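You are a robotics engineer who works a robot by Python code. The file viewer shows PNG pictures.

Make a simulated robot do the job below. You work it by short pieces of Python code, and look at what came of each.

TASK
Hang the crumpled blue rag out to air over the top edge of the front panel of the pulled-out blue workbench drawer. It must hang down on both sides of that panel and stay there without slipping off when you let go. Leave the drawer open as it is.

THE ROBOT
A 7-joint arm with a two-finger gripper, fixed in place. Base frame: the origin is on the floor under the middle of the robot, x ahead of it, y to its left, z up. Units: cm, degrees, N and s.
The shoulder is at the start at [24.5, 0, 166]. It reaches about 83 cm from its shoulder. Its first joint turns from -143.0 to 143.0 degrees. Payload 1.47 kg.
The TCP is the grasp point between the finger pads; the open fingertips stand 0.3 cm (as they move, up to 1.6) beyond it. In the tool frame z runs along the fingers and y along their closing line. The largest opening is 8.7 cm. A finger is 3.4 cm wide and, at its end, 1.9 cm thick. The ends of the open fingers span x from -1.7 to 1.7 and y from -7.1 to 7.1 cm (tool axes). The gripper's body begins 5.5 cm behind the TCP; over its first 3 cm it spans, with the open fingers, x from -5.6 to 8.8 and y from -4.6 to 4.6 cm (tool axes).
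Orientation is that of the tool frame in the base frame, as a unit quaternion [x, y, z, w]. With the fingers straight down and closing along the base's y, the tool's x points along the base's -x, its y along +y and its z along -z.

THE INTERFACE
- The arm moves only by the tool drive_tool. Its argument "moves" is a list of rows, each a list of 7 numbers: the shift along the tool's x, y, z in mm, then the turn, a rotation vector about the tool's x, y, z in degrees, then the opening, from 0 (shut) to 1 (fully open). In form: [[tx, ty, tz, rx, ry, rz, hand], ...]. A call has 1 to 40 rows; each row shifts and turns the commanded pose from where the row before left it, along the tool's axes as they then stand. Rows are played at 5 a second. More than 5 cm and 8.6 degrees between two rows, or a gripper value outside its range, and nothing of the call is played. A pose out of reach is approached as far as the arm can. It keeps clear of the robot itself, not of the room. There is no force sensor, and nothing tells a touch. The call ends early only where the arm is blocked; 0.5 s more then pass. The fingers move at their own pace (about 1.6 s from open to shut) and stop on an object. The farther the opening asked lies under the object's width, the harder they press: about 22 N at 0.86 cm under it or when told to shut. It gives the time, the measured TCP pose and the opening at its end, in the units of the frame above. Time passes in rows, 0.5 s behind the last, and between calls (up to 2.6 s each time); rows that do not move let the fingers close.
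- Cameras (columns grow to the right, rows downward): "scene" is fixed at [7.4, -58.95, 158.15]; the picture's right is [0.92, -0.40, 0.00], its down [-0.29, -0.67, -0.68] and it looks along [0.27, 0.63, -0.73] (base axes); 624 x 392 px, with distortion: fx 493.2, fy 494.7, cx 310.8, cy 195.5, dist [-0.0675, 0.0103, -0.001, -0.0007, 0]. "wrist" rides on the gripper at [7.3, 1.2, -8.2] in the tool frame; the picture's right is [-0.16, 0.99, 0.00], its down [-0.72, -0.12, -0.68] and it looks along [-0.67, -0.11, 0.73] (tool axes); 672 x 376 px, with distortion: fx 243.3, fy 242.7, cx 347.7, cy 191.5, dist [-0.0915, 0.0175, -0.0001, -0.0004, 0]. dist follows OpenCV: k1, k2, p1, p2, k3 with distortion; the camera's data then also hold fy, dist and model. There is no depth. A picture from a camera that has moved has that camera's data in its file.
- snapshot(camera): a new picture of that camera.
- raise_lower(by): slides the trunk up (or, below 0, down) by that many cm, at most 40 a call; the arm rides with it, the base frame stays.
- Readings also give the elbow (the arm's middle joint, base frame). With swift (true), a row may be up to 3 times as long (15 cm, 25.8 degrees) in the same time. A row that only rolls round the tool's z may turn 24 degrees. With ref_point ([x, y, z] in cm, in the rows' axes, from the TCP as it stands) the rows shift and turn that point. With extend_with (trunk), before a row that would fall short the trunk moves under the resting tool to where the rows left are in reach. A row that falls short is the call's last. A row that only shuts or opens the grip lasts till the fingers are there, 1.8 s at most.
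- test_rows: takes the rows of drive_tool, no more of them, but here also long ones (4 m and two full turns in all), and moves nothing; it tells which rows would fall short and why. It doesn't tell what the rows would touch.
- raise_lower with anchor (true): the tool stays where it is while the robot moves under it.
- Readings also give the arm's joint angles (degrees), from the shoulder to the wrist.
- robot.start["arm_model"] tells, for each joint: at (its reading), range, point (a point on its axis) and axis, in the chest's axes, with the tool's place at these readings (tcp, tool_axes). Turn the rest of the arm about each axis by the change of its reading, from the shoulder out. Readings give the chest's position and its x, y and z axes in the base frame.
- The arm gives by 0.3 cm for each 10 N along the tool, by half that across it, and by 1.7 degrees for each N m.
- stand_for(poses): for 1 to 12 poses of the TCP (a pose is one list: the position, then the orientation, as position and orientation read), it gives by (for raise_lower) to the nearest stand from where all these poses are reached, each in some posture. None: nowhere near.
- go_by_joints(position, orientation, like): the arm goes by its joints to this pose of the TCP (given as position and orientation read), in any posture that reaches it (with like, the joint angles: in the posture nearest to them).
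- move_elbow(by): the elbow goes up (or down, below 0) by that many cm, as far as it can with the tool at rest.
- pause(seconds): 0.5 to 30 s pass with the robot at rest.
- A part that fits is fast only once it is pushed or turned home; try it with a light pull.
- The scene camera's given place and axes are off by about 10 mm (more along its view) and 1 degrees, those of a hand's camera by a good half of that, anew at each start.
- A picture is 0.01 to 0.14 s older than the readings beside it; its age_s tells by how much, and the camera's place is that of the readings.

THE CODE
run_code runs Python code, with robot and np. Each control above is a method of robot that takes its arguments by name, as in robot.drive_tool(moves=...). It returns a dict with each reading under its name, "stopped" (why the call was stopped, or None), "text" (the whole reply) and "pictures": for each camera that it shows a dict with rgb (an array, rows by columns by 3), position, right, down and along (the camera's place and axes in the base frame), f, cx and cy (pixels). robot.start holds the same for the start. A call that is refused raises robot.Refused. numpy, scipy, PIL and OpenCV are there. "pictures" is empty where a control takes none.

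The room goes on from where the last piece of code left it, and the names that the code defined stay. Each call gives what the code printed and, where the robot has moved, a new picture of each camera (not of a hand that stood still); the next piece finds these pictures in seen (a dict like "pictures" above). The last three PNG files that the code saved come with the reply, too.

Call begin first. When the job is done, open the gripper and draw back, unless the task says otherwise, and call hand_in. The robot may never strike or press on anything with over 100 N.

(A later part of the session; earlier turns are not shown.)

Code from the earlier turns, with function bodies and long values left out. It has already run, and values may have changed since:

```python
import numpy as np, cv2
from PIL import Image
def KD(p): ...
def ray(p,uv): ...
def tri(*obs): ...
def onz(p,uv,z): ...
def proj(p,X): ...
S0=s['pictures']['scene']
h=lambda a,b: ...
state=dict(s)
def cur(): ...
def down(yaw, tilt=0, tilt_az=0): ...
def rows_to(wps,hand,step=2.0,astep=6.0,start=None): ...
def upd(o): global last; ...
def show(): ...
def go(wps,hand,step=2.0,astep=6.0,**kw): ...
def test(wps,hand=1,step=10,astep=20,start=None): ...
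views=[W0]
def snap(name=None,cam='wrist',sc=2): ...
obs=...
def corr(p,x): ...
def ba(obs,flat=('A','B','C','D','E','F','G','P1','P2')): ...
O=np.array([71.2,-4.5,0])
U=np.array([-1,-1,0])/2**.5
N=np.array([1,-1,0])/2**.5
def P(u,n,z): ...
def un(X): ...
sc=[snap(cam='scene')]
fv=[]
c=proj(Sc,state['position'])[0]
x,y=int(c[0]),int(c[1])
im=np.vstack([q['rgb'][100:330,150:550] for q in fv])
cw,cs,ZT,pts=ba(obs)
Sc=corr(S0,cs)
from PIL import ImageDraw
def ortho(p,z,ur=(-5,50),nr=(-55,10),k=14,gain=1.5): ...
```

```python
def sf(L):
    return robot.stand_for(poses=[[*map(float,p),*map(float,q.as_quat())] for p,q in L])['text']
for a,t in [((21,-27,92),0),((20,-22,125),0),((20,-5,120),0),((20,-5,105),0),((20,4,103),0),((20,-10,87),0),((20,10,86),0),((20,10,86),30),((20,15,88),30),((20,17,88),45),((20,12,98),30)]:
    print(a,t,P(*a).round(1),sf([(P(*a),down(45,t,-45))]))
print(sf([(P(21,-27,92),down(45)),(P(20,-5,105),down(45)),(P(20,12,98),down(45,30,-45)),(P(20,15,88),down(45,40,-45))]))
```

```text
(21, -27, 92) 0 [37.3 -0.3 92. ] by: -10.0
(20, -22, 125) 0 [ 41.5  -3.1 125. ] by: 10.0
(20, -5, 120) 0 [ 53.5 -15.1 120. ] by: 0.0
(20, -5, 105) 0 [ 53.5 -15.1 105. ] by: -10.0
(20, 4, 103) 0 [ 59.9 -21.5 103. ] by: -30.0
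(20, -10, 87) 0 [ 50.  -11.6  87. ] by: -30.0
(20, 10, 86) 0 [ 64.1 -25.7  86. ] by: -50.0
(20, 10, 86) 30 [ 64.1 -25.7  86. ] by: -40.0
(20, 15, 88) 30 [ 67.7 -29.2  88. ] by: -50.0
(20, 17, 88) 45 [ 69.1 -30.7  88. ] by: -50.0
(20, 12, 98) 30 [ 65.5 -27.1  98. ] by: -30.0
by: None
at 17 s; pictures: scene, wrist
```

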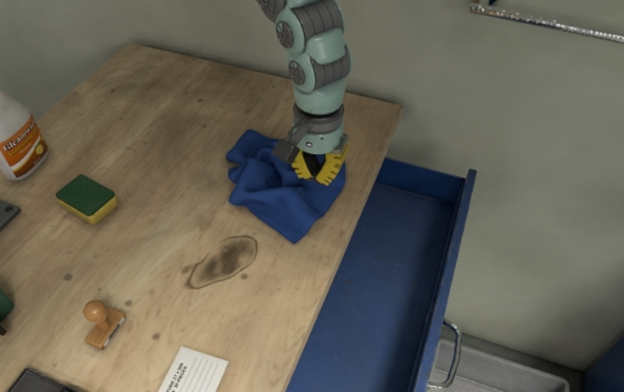

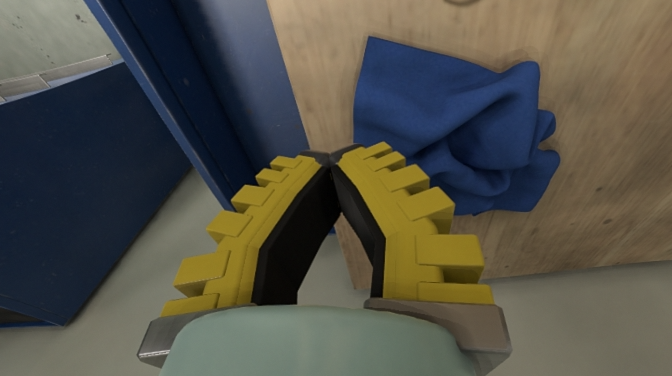

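```python
for pos in ([40,-12,115],[35,-20,118],[40,-15,122]):
  for yaw,t in ((100,30),(100,45),(-150,30),(-150,45),(-100,45)):
    az=yaw+30 if yaw>0 else yaw-20
    print(pos,yaw,t,end=' ');test([(pos,down(yaw/2+22)),(pos,down(yaw)),(pos,down(yaw,t,az))])
```

```text
[40, -12, 115] 100 30 every row is in reach
[40, -12, 115] 100 45 every row is in reach
[40, -12, 115] -150 30 every row is in reach
[40, -12, 115] -150 45 every row is in reach
[40, -12, 115] -100 45 every row is in reach
[35, -20, 118] 100 30 every row is in reach
[35, -20, 118] 100 45 every row is in reach
[35, -20, 118] -150 30 every row is in reach
[35, -20, 118] -150 45 every row is in reach
[35, -20, 118] -100 45 every row is in reach
[40, -15, 122] 100 30 every row is in reach
[40, -15, 122] 100 45 would fall short: row 7 (row 7: joint 3, 6 at its end (1 is at the shoulder); short by 0.3 cm and 15.0 degrees; another posture of the arm reaches the last pose; with extend_with the robot looks for a place from which the rows are in reach)
[40, -15, 122] -150 30 every row is in reach
[40, -15, 122] -150 45 every row is in reach
[40, -15, 122] -100 45 every row is in reach
at 17 s; pictures: scene, wrist
```

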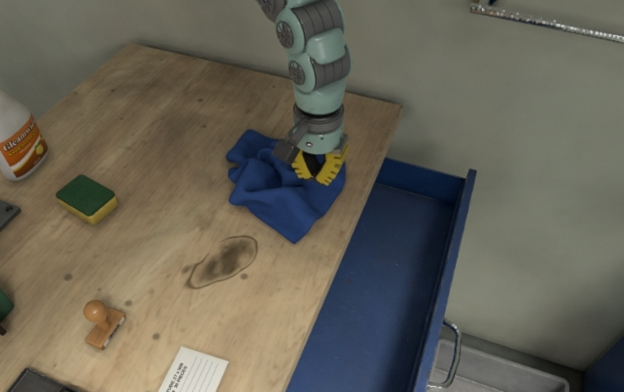

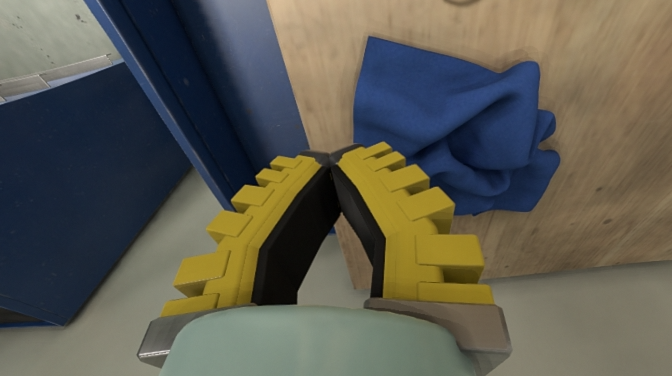

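```python
pos=[40,-12,115]
go([(pos,down(-53)),(pos,down(-150))],1,astep=8);snap('v10')
go([(pos,down(-150,45,-170))],1,astep=6);snap('v11')
```

```text
t 22.3 pos [39.86, -11.89, 114.82] q [0.966, 0.258, 0.001, 0.001] w 8.7 j [49.0, -5.9, -29.3, 31.0, -54.3, -30.5, 72.7] elbow [36.23, 3.59, 139.21] chest [-0.09, 0.01, 165.49] stopped None
view 10
t 24.4 pos [39.94, -11.83, 114.96] q [0.892, 0.24, -0.381, -0.033] w 8.7 j [56.0, 4.0, -24.6, 12.9, -77.2, -37.5, 120.4] elbow [42.87, -1.01, 137.88] chest [0.03, 0.02, 165.45] stopped None
view 11
at 24 s; pictures: scene, wrist, v10.png, v11.png
```

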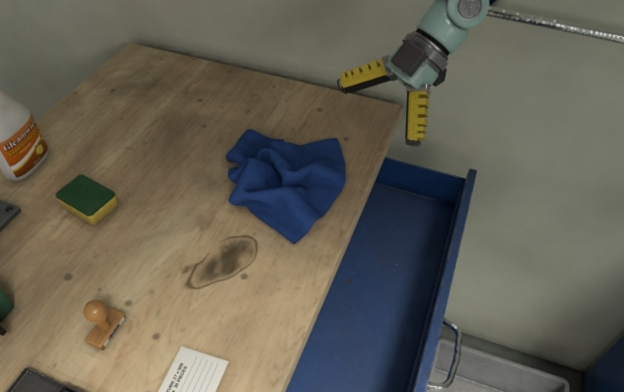

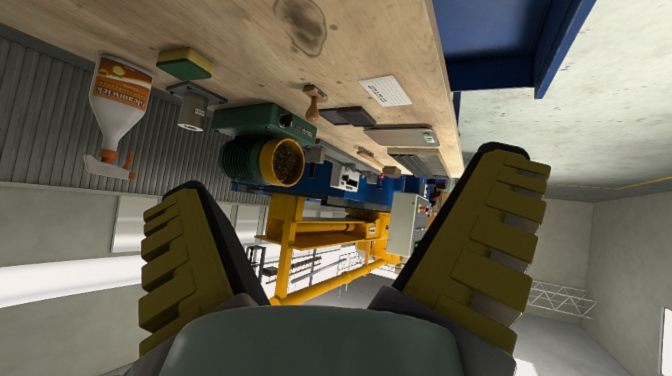

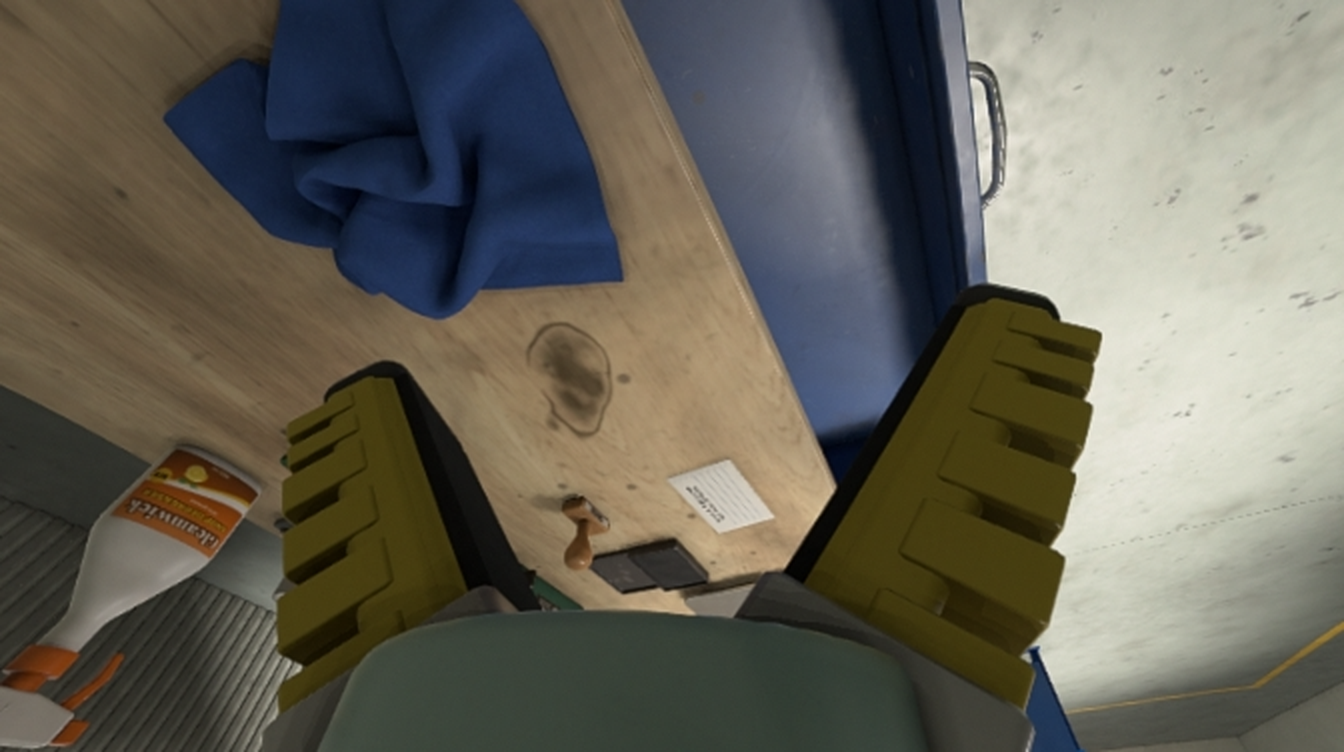

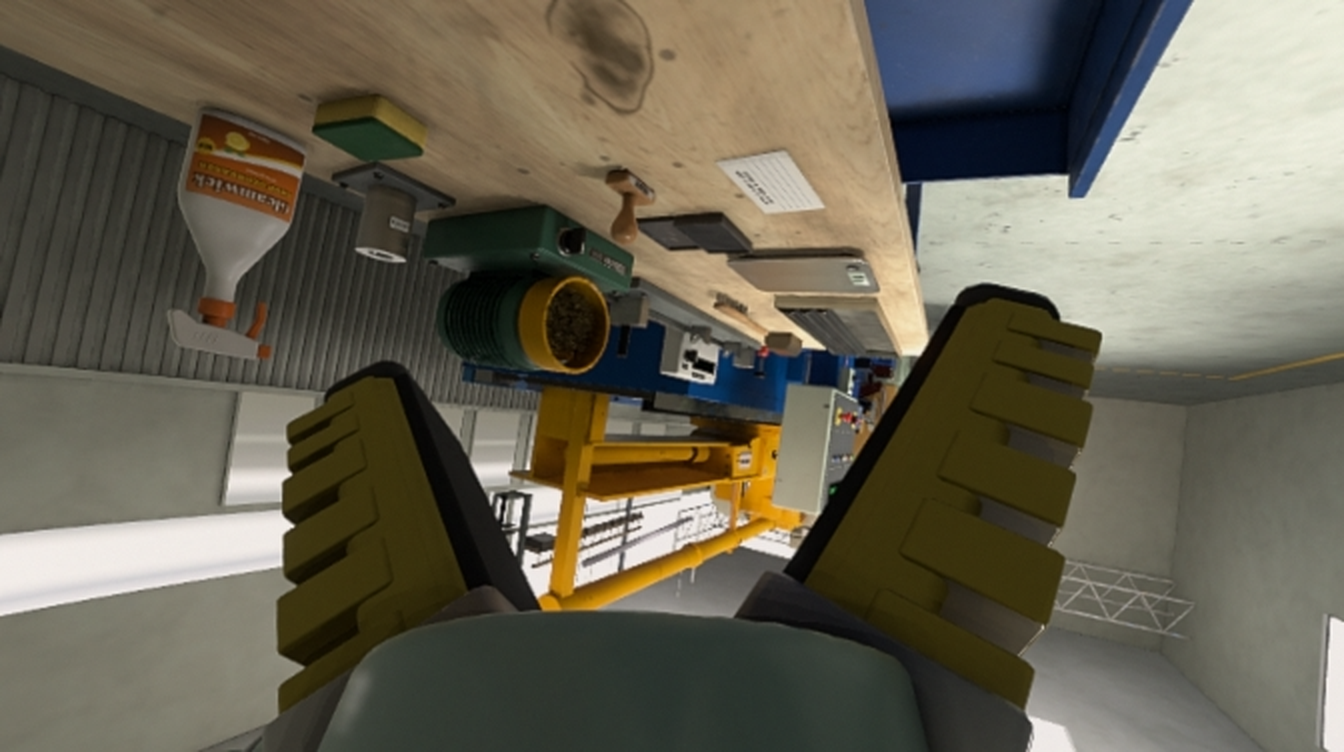

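```python
for pos,yaw,t,az in (([32,-12,118],-150,70,-160),([28,-12,118],-165,75,-175),([25,-14,120],-170,85,-180),([30,-10,116],-170,70,-180),([25,-20,120],-180,80,-200)):
    print(pos,yaw,t,end=' ');test([(pos,down(yaw,t,az))])
```

```text
[32, -12, 118] -150 70 every row is in reach
[28, -12, 118] -165 75 every row is in reach
[25, -14, 120] -170 85 would fall short: row 3 (row 3: joint 1, 6 at its end (1 is at the shoulder); short by 0.7 cm and 3.0 degrees; another posture of the arm reaches the last pose; with extend_with the robot looks for a place from which the rows are in reach)
[30, -10, 116] -170 70 every row is in reach
[25, -20, 120] -180 80 would fall short: row 3 (row 3: joint 6 at its end (1 is at the shoulder); short by 2.2 cm and 6.0 degrees; the last pose is in reach with the trunk moved by -5.0 cm; with extend_with the robot looks for a place from which the rows are in reach)
at 24 s; pictures: scene, wrist
```

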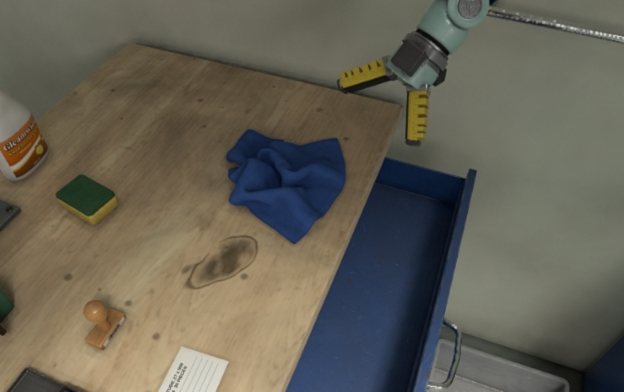

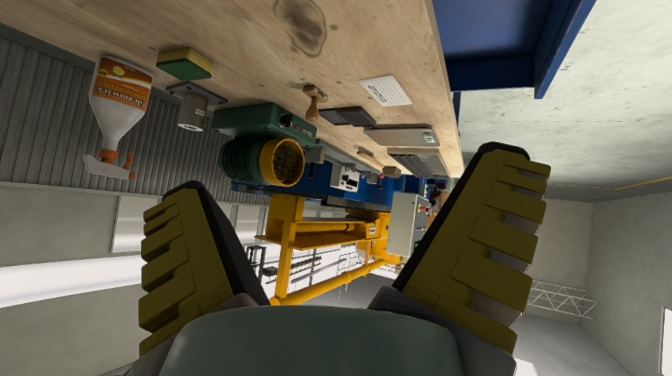

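```python
go([([28,-12,118],down(-165,75,-175))],1);p=snap()
p=corr(p,cw)
im=Image.fromarray(p['rgb']).resize((1344,752),Image.LANCZOS);d=ImageDraw.Draw(im)
for z in range(110,180,10):
    q=proj(p,[0,0,z])[0]*2+.5;d.ellipse([q[0]-3,q[1]-3,q[0]+3,q[1]+3],fill='red')
im.rotate(180).save('v12.png')
```

```text
t 26.2 pos [28.27, -12.07, 118.1] q [0.787, 0.104, -0.608, -0.029] w 8.7 j [102.0, -2.2, -26.6, 4.3, -122.9, -39.7, 139.6] elbow [41.26, -2.77, 135.98] chest [-0.01, -0.03, 165.59] stopped None
view 12
at 26 s; pictures: scene, wrist, v12.png
```

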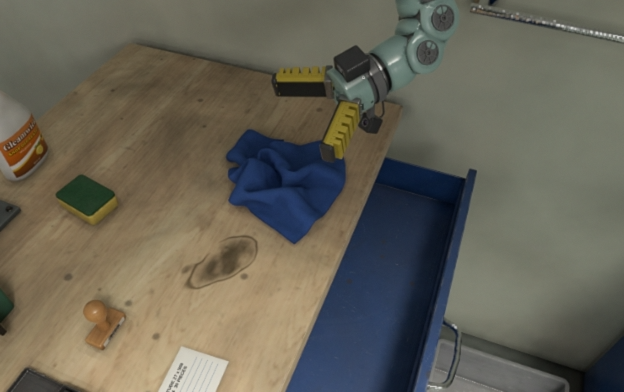

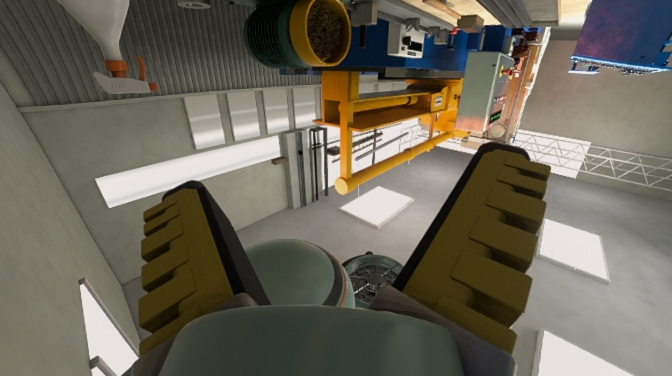

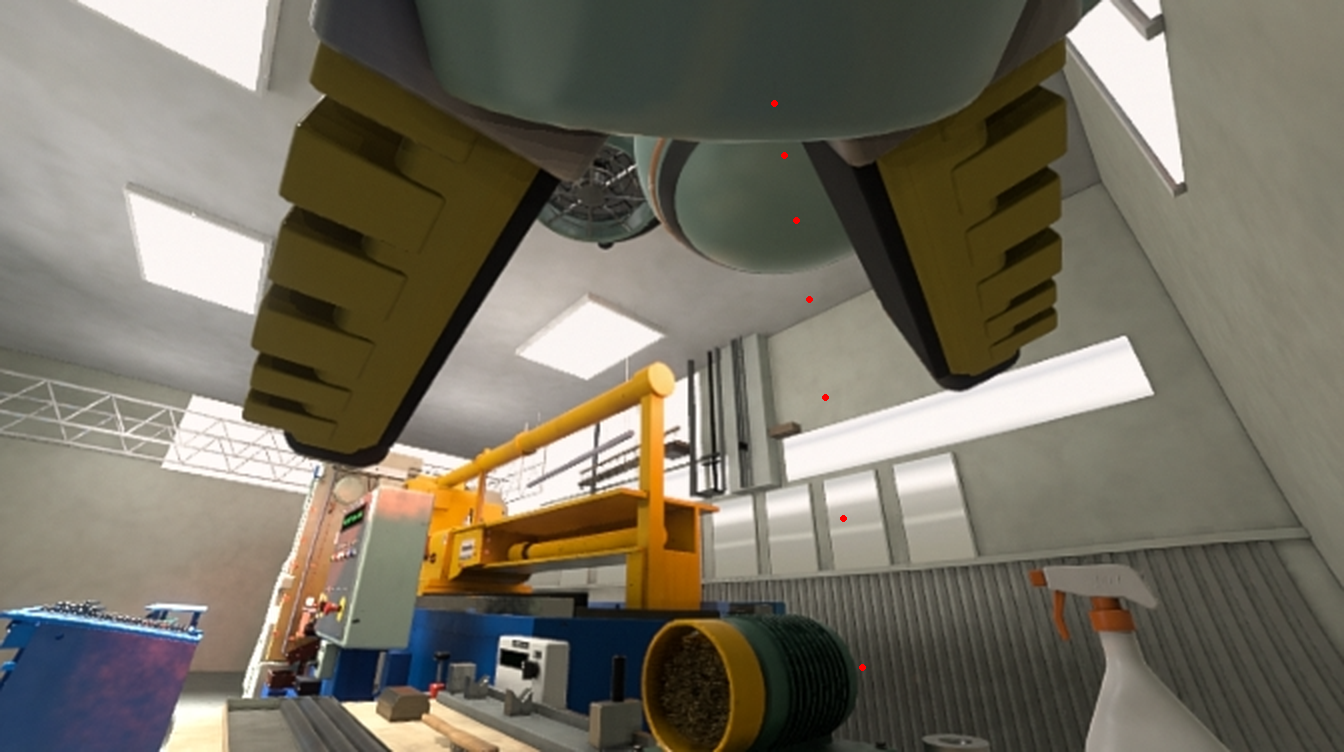

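```python
go([([40,-12,115],down(-150,45,-170)),([40,-12,115],down(-150))],1,astep=8)
go([([40,-10,114],down(-53)),([38,-4,112],down(45))],1,astep=8)
go([(P(21,-26.7,112),down(45))],0.6)
print(un(state['position']))
print(sf([(P(21,-26.7,92),down(45)),(P(21,-26.7,100),down(45))]))
```

```text
t 29.4 pos [39.96, -11.78, 114.93] q [0.966, 0.26, 0.002, 0.001] w 8.7 j [55.0, -6.4, -35.5, 30.1, -64.1, -27.5, 66.0] elbow [38.16, 3.79, 141.46] chest [0.03, 0.14, 165.69] stopped None
t 38.0 pos [37.85, -4.16, 112.25] q [-0.382, 0.924, 0.001, -0.003] w 8.7 j [2.3, -9.9, 30.3, 31.6, 50.0, -27.2, -16.0] elbow [24.67, -11.49, 138.94] chest [-0.01, 0.06, 165.44] stopped None
t 38.9 pos [37.92, -2.65, 112.16] q [-0.382, 0.924, 0.001, -0.003] w 5.34 j [-1.0, -10.1, 28.2, 31.9, 46.5, -28.0, -13.3] elbow [24.83, -10.74, 138.32] chest [-0.01, 0.06, 165.44] stopped None
[ 22.22 -24.84 112.16]
by: None
at 39 s; pictures: scene, wrist
```

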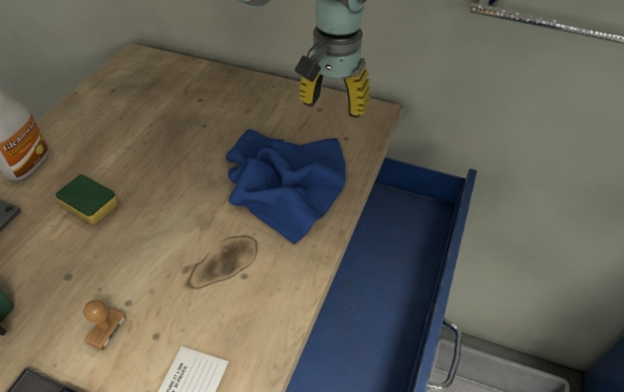

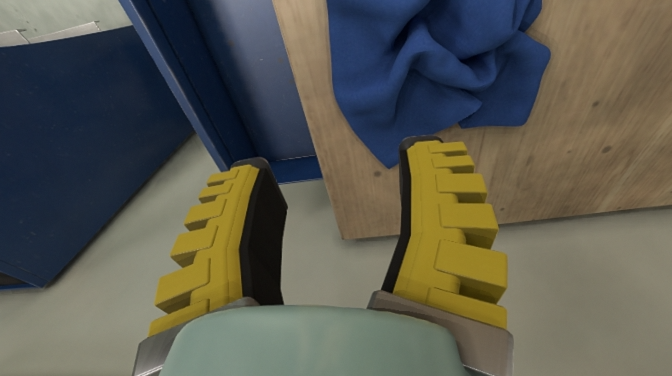

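```python
print(last['text'])
test([(P(21,-26.7,112),down(45))],step=2)
test([(P(21,-26.7,105),down(45)),(P(21,-26.7,100),down(45))],step=2)
for z in (92,96,100,105,110): print(z,sf([(P(21,-26.7,z),down(45))]))
```

```text
time_s: 38.9
position: [37.92, -2.65, 112.16]
orientation: [-0.382, 0.924, 0.001, -0.003]
width: 5.34
joint angles: [-1.0, -10.1, 28.2, 31.9, 46.5, -28.0, -13.3]
elbow: [24.83, -10.74, 138.32]
out of reach, approached as far as the arm can: row 1 (row 1: the arm would meet the robot's body; short by 0.5 cm and 0.0 degrees)
joints allow a turn about the tool's z of: [80.0, 0.0]
trunk travel left (down, up): [-103.1, 20.9]
chest position: [-0.01, 0.06, 165.44]
chest axes: [[1.0, 0.0, 0.0], [0.0, 1.0, 0.0], [0.0, 0.0, 1.0]]
would fall short: row 1, 2 (row 1: the arm would meet the robot's body; short by 1.1 cm and 0.0 degrees; the last pose is in reach with the trunk moved by 5.0 cm; with extend_with the robot looks for a place from which the rows are in reach)
every row is in reach
92 by: -10.0
96 by: -10.0
100 by: 0.0
105 by: -10.0
110 by: 10.0
at 39 s; pictures: scene, wrist
```

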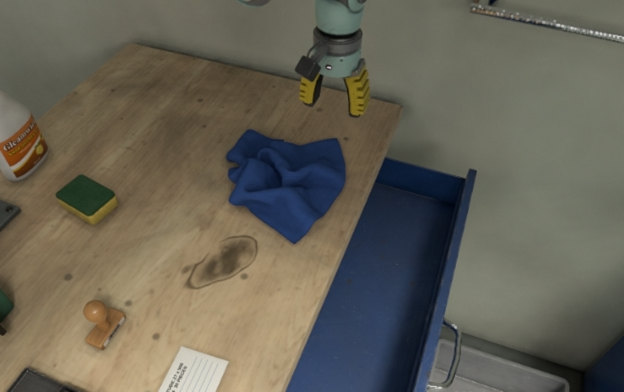

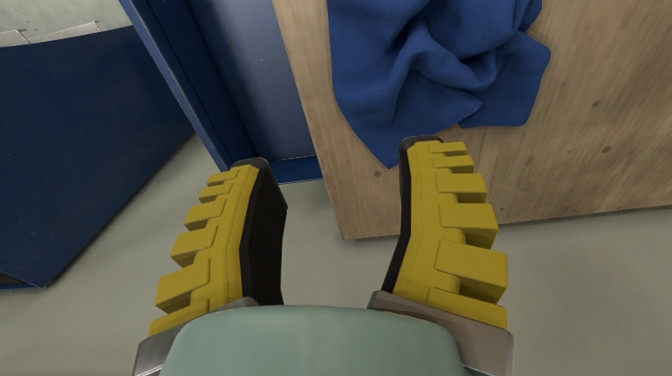

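```python
go([(P(21,-26.7,105),down(45))],0.6)
test([(P(21,-26.7,98),down(45))],step=1)
upd(robot.raise_lower(by=-7));show()
print(un(state['position']))
p=snap('v13')
ortho(corr(p,cw),91.2,ur=(5,35),nr=(-40,-15),k=25).save('o1.png')
```

```text
t 40.8 pos [37.4, -0.51, 104.89] q [-0.382, 0.924, -0.002, 0.001] w 5.38 j [-18.1, -9.0, 10.8, 25.7, 19.6, -24.9, -22.1] elbow [23.77, -6.08, 132.9] chest [0.09, 0.06, 165.59] stopped None
every row is in reach
t 42.2 pos [37.35, -0.54, 97.96] q [-0.382, 0.924, -0.002, 0.001] w 5.38 j [-17.6, -9.1, 10.7, 25.9, 19.4, -25.1, -22.3] elbow [23.45, -6.63, 125.9] chest [-0.01, 0.03, 158.59] stopped None
[ 21.14 -26.74  97.96]
view 13
at 42 s; pictures: scene, wrist, v13.png, o1.png
```

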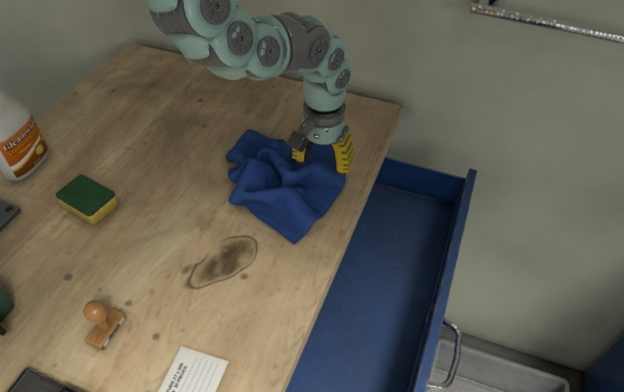

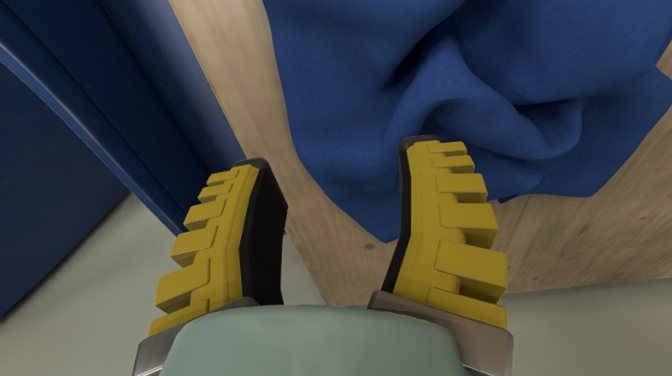

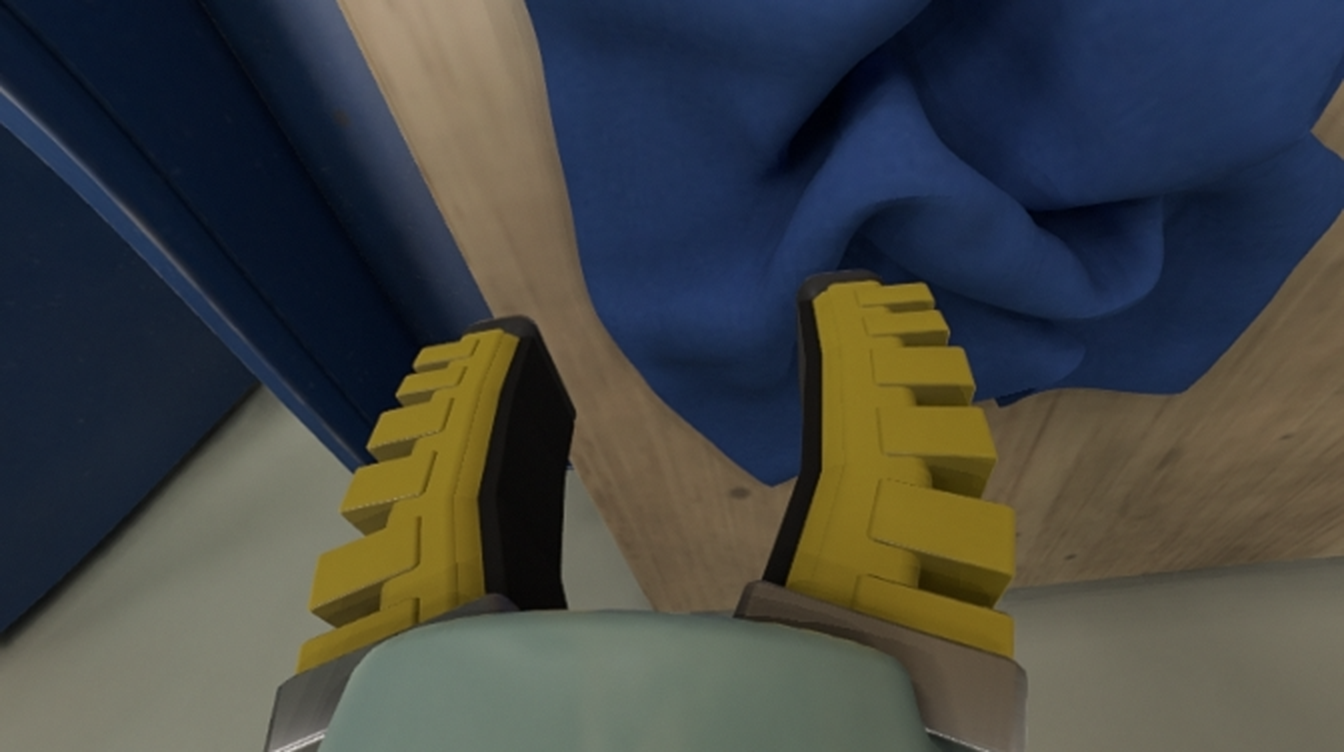

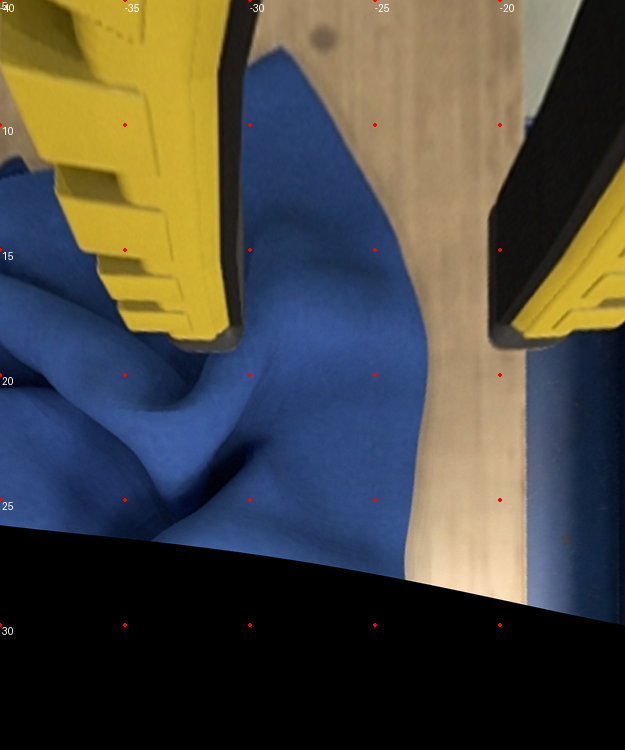

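```python
obs['A'].update({13:(739,493)});obs['rag1'].update({13:(772,486)})
obs['rag2'].update({10:(622,281)});obs['C'].update({10:(624,378),11:(670,54)});obs['D'].update({10:(628,458),11:(665,165)})
obs['P1'].update({10:(668,479),11:(716,161)});obs['P2'].update({10:(729,459),11:(784,149)})
obs['pnear']={11:(1085,197),10:(1085,197)};del obs['pnear']
obs['hfar']={2:(512,128),10:(971,66),'s':(888,646)}
obs['hnear']={2:(390,45),10:(983,204),'s':(858,771)}
cw,cs,ZT,pts=ba(obs);Sc=corr(S0,cs)
print(un(pts['hfar']),un(pts['hnear']))
upd(robot.raise_lower(by=-2));show()
go([(P(21,-26.7,93.8),down(45))],0.6,step=0.7);p=snap('v14')
```

```text
wrist [ 0.76 -0.33  0.67  0.69 -0.77 -0.46] scene [ 1.61 -1.11 -0.02 -0.84  0.27 -0.34] table 89.94 rms 2.2
sd table 0.15040424585586945
A [48.06 10.61 89.94]
B [46.96 21.91 89.94]
rag1 [46.06 11.21 90.36]
rag2 [ 27.44 -10.83  90.46]
bench [64.88 15.87 89.85]
pout [71.65 -4.9  85.56]
pin [70.63 -3.89 85.49]
floorc [69.37 -4.15 74.85]
C [ 17.46 -13.58  89.94]
D [  1.73 -18.41  89.91]
E [-9.59 -2.3  89.93]
P1 [  4.9  -21.83  89.96]
P2 [ 10.63 -26.6   89.97]
F [21.63 26.42 89.94]
G [23.3  35.74 89.94]
hfar [ 49.06 -30.87  80.18]
hnear [ 40.65 -39.27  79.89]
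[34.3   2.99 80.18] [46.19  2.98 79.89]
t 43.1 pos [37.34, -0.5, 95.94] q [-0.382, 0.924, -0.002, 0.001] w 5.38 j [-17.6, -9.1, 10.6, 25.8, 19.3, -25.0, -22.3] elbow [23.75, -5.89, 123.86] chest [0.06, -0.03, 156.58] stopped None
t 44.4 pos [37.42, -0.46, 93.9] q [-0.383, 0.924, 0.002, 0.004] w 5.38 j [-20.1, -8.0, 9.3, 23.3, 18.5, -22.9, -23.8] elbow [24.22, -5.8, 123.15] chest [0.06, -0.03, 156.59] stopped None
view 14
at 44 s; pictures: scene, wrist, v14.png
```

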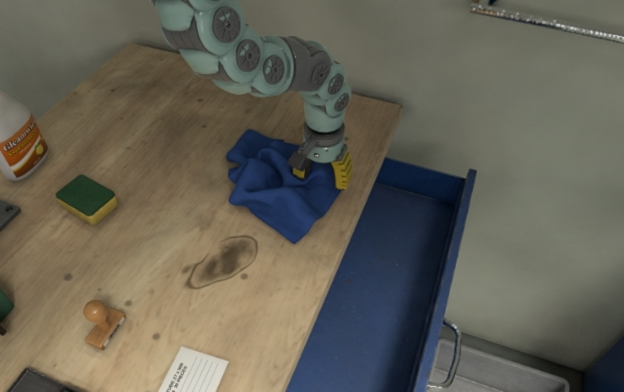

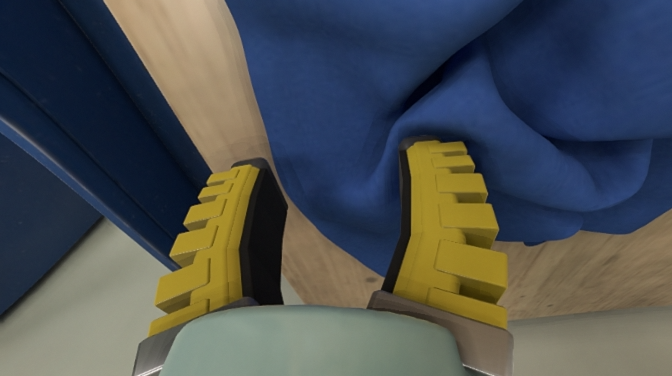

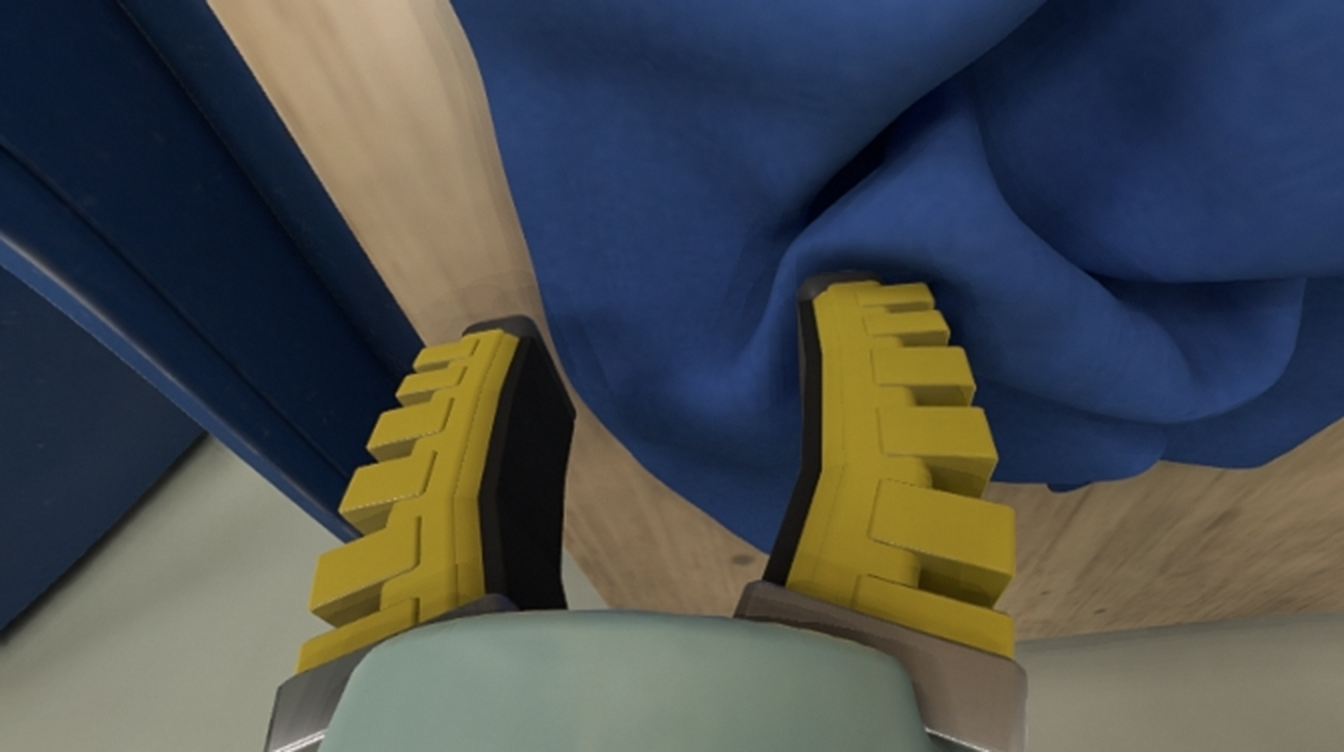

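```python
go([(P(21.3,-26.2,93.8),down(45))],0.5,step=0.7)
for i in range(7):
    upd(robot.drive_tool(moves=[[0,0,3,0,0,0,0.5],[0,0,0,0,0,0,0.5]]));print(i,un(state['position']),state['orientation'],state['width'],state['chest position'][2])
p=snap('v15')
```

```text
t 45.1 pos [37.56, -0.94, 93.79] q [-0.383, 0.924, -0.001, 0.001] w 4.57 j [-19.7, -7.9, 10.0, 23.1, 19.5, -22.9, -24.3] elbow [24.27, -5.89, 123.2] chest [0.06, -0.03, 156.59] stopped None
0 [ 21.31 -26.28  93.45] [-0.383, 0.924, -0.001, 0.001] 4.57 156.59
1 [ 21.49 -26.25  93.12] [-0.383, 0.924, -0.002, 0.0] 4.57 156.59
2 [ 21.35 -26.13  92.85] [-0.383, 0.924, -0.002, 0.0] 4.57 156.59
3 [ 21.26 -26.14  92.54] [-0.383, 0.924, -0.001, 0.001] 4.6 156.59
4 [ 21.26 -26.18  92.33] [-0.384, 0.923, -0.001, 0.0] 4.6 156.6
5 [ 21.18 -26.23  92.07] [-0.384, 0.923, 0.004, -0.003] 4.6 156.59
6 [ 21.31 -26.28  91.97] [-0.384, 0.923, 0.006, -0.004] 4.68 156.61
view 15
at 49 s; pictures: scene, wrist, v15.png
```

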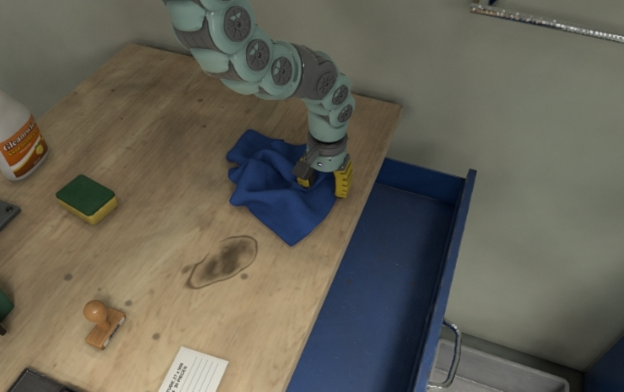

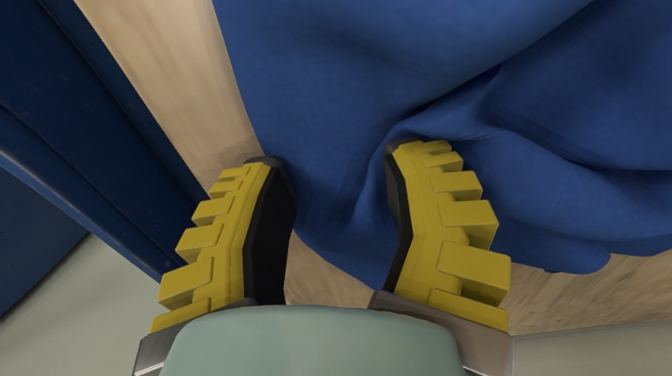

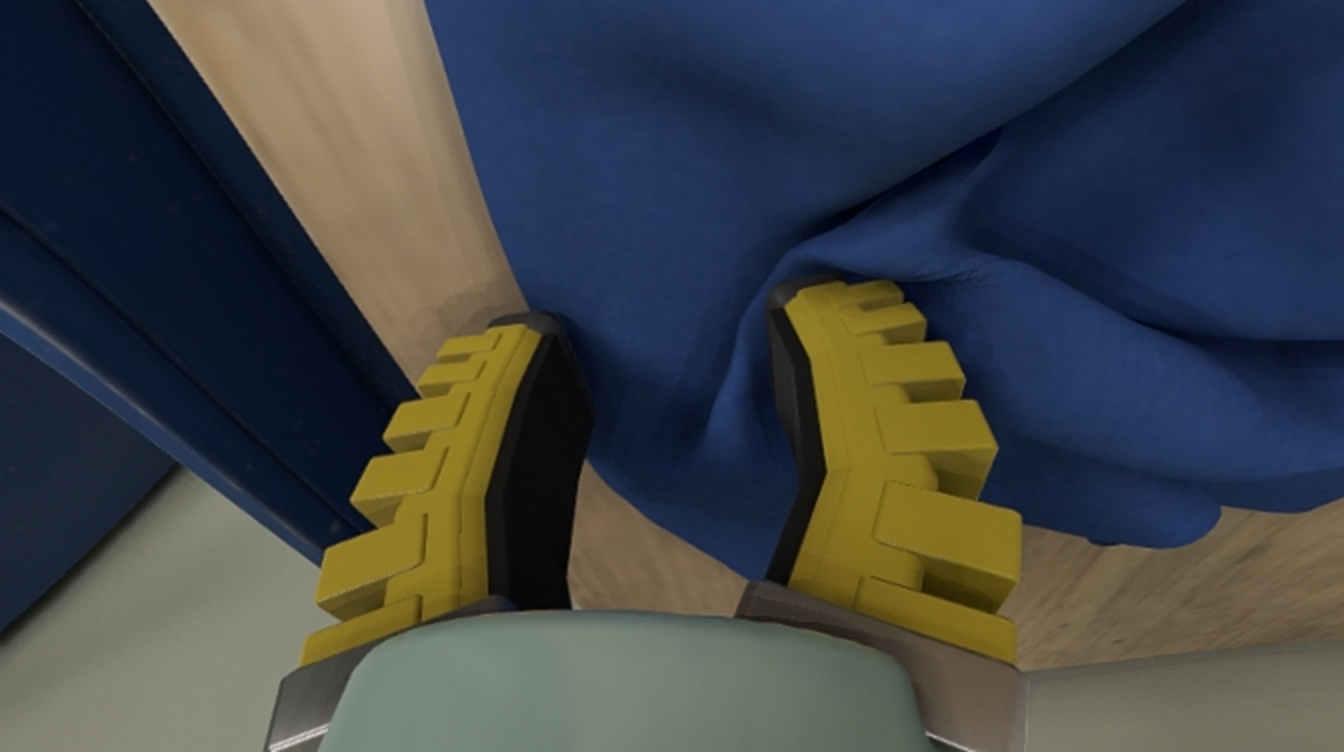

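```python
upd(robot.drive_tool(moves=[[0,0,0,0,0,0,0.25],[0,0,0,0,0,0,0.25]]));show();snap('v16')
upd(robot.drive_tool(moves=[[0,0,0,0,0,0,0],[0,0,0,0,0,0,0],[0,0,0,0,0,0,0]]));show();snap('v17')
```

```text
t 51.2 pos [37.68, -0.82, 92.01] q [-0.383, 0.924, 0.006, -0.003] w 2.46 j [-21.4, -6.7, 9.1, 20.8, 20.0, -21.2, -26.4] elbow [24.92, -5.5, 122.25] chest [0.08, -0.01, 156.59] stopped None
view 16
t 52.8 pos [37.73, -0.82, 91.99] q [-0.383, 0.924, 0.003, -0.001] w 0.6 j [-21.6, -6.7, 8.9, 20.8, 19.2, -21.2, -26.0] elbow [25.22, -5.18, 122.28] chest [0.08, -0.02, 156.6] stopped None
view 17
at 53 s; pictures: scene, wrist, v16.png, v17.png
```

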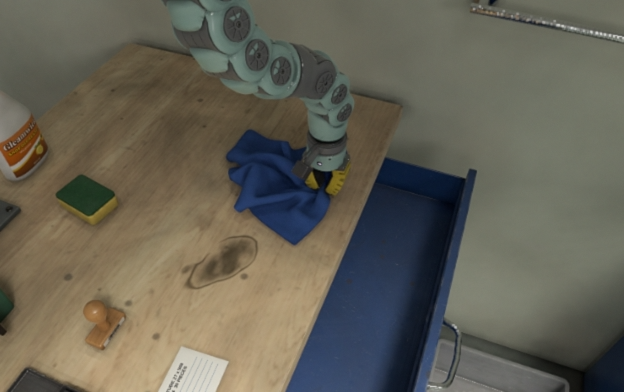

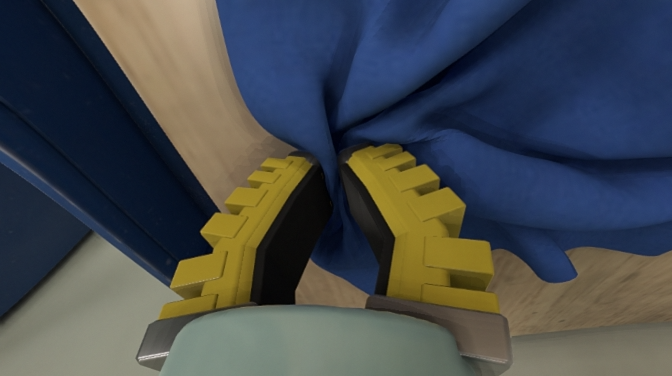

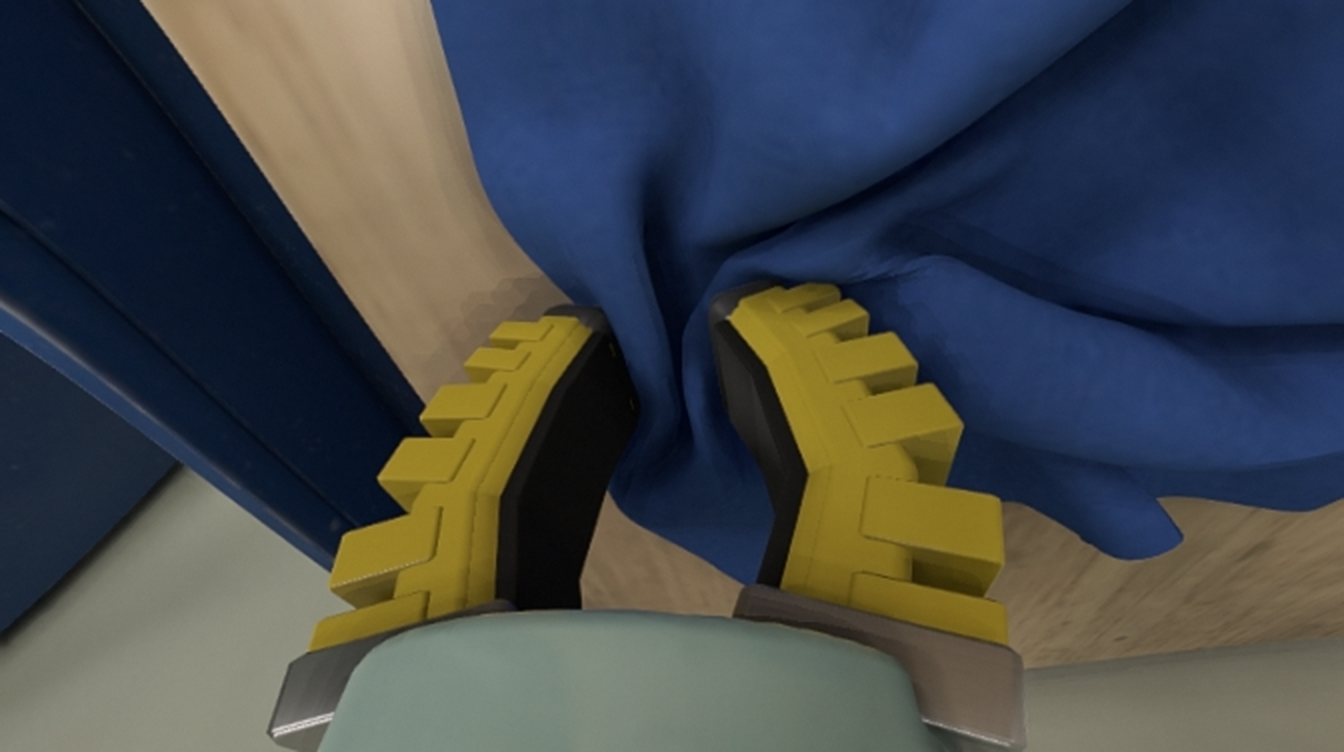

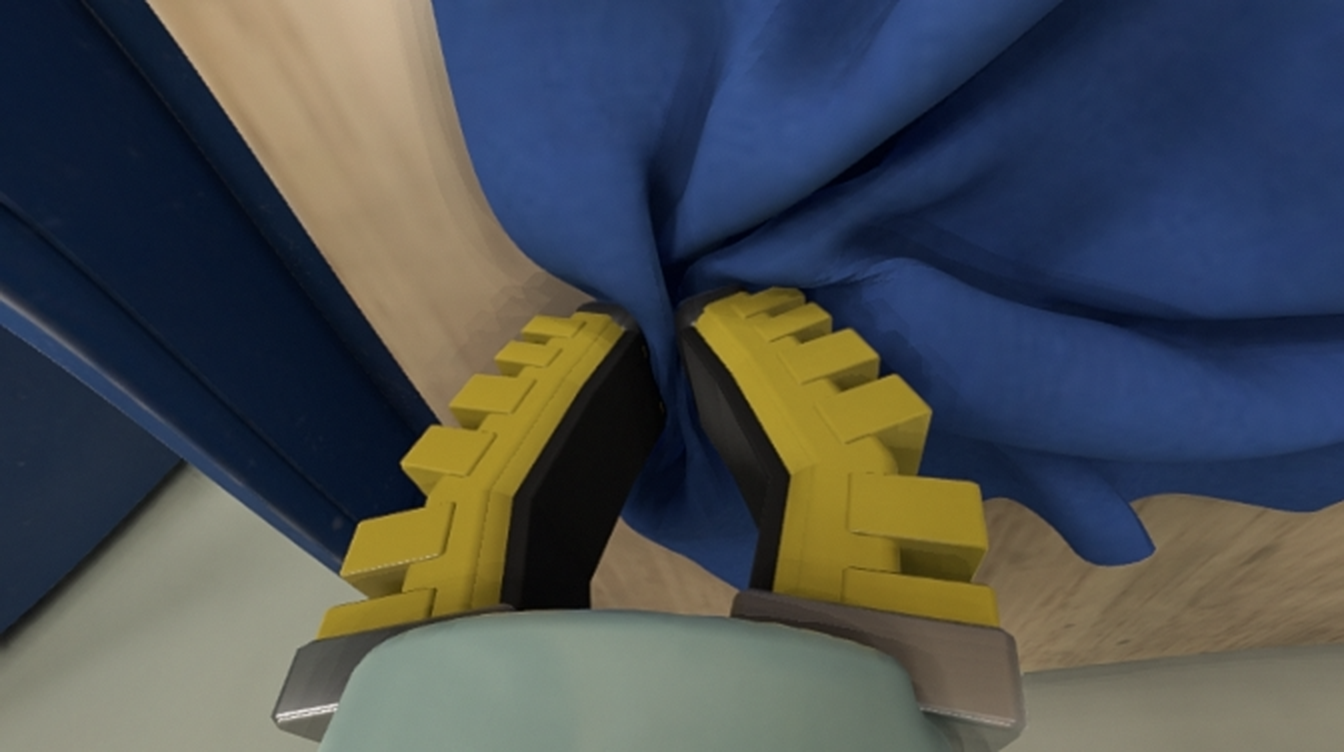

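```python
go([(P(21,-26,100),down(45))],0,step=0.8);snap('v18')
def sc(name,box=(180,40,560,392),k=3,gain=1.4):
    p=snap(cam='scene');im=Image.fromarray(np.clip(p['rgb']*gain,0,255).astype(np.uint8)).crop(box);im.resize((im.width*k,im.height*k),Image.LANCZOS).save(name+'.png');return p
sc('s1');
```

```text
t 55.3 pos [37.92, -1.01, 99.66] q [-0.383, 0.924, -0.002, -0.001] w 0.03 j [-9.8, -9.8, 14.5, 29.3, 24.9, -28.3, -22.4] elbow [23.29, -6.75, 125.5] chest [0.06, -0.03, 156.59] stopped None
view 18
at 55 s; pictures: scene, wrist, v18.png, s1.png
```

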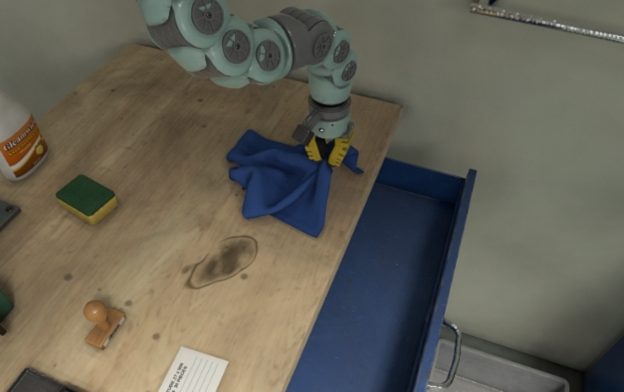

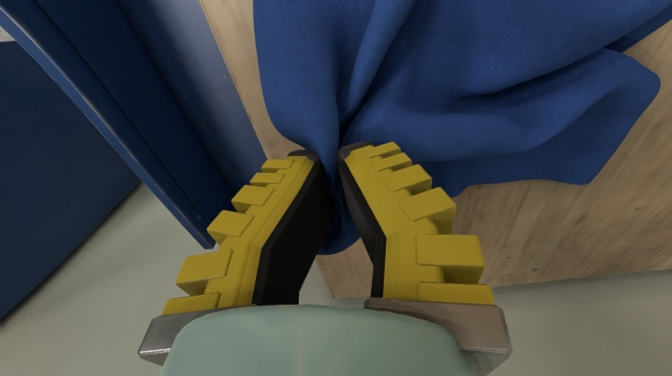

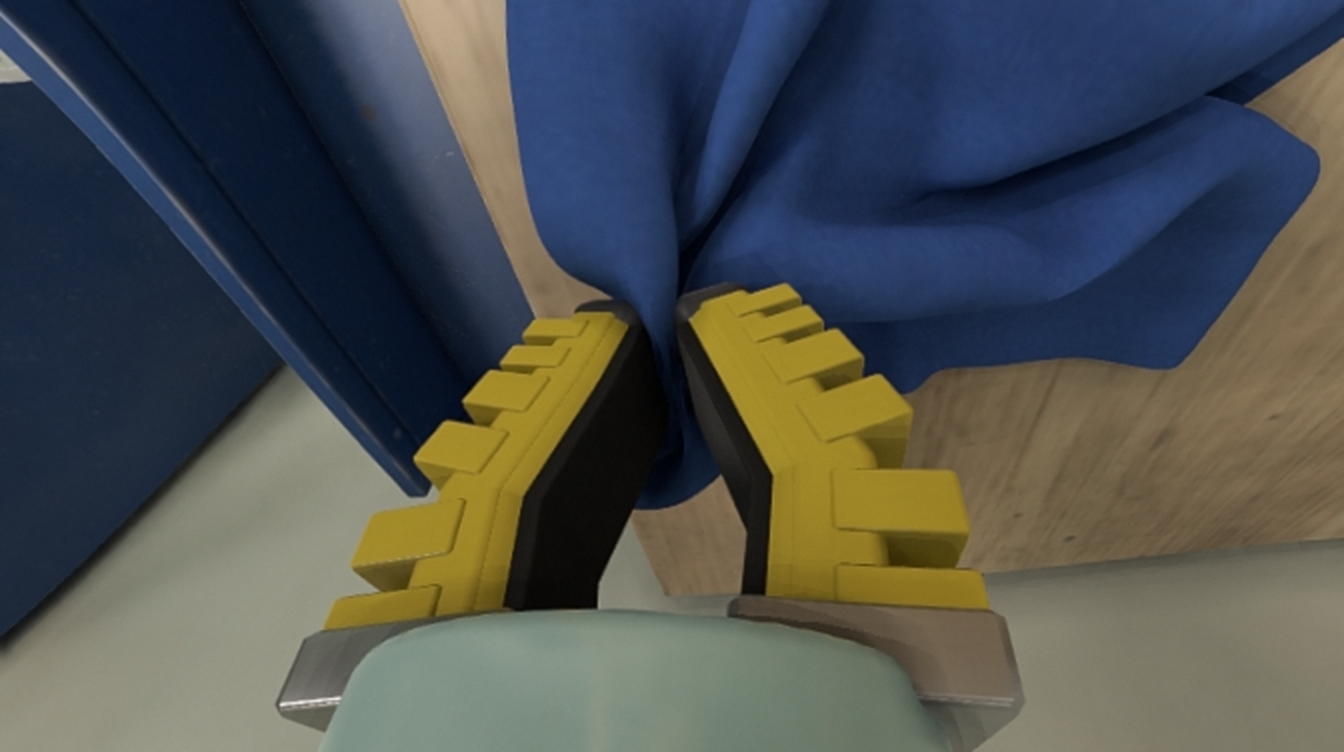

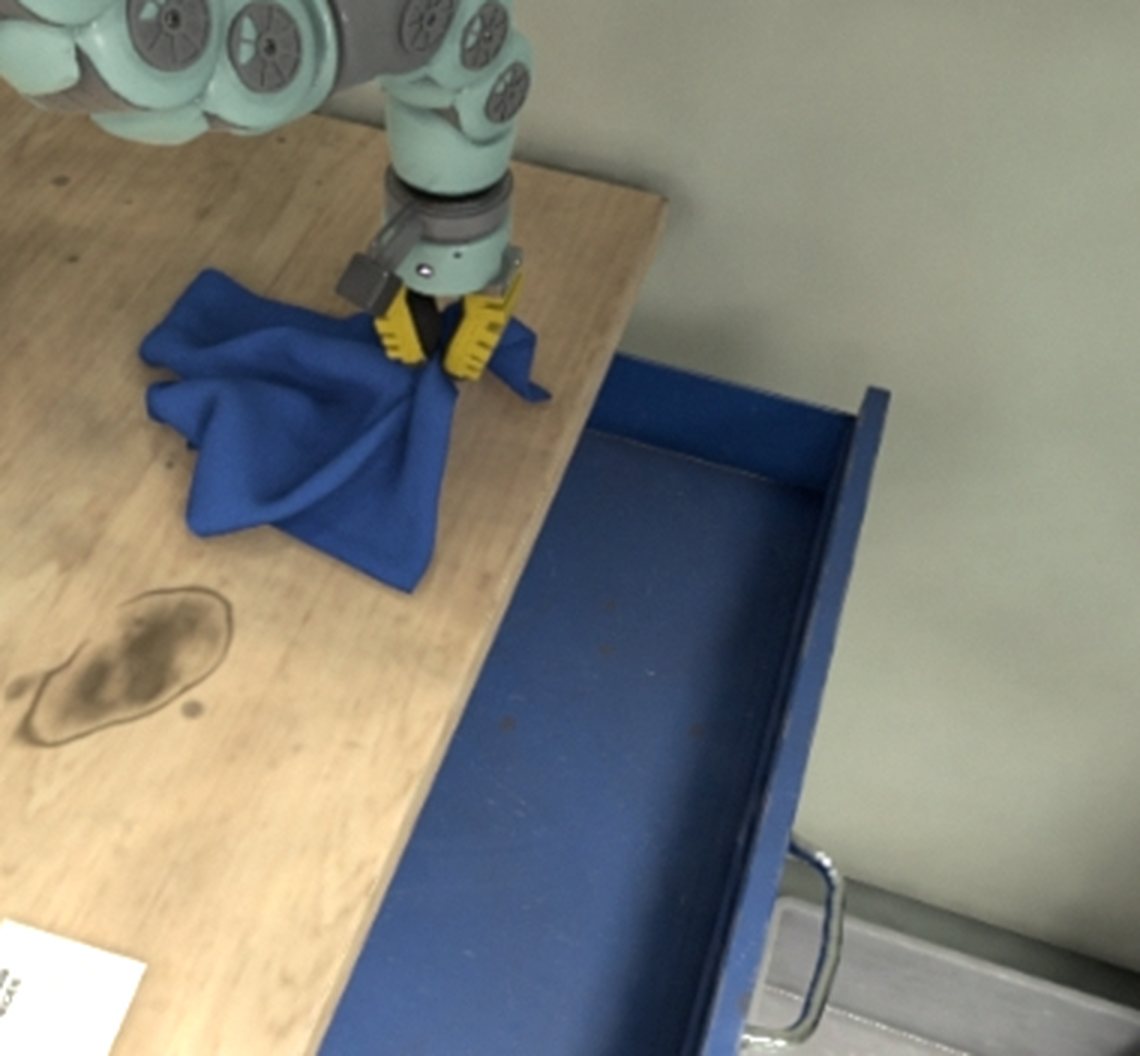

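```python
upd(robot.raise_lower(by=10));show();sc('s1',box=(180,0,560,350),k=2)
upd(robot.raise_lower(by=8));show();sc('s2',box=(180,0,560,350),k=2)
upd(robot.raise_lower(by=8));upd(robot.pause(seconds=1));show();sc('s3',box=(180,0,560,350),k=2);
```

```text
t 57.2 pos [37.78, -1.08, 109.55] q [-0.384, 0.923, -0.002, -0.002] w 0.03 j [-9.5, -9.8, 14.5, 29.4, 24.7, -28.5, -22.6] elbow [23.44, -7.05, 135.29] chest [-0.02, -0.01, 166.42] stopped None
t 59.3 pos [38.0, -1.18, 117.52] q [-0.384, 0.923, -0.002, -0.002] w 0.03 j [-9.8, -9.8, 14.6, 29.3, 24.9, -28.4, -22.5] elbow [23.64, -7.1, 143.48] chest [0.0, -0.01, 174.56] stopped None
t 62.2 pos [37.79, -1.0, 125.56] q [-0.383, 0.924, -0.003, -0.002] w 0.03 j [-9.5, -9.8, 14.7, 29.4, 25.2, -28.5, -22.3] elbow [23.19, -7.2, 151.53] chest [-0.08, -0.07, 182.47] stopped None
at 62 s; pictures: scene, wrist, s1.png, s2.png, s3.png
```

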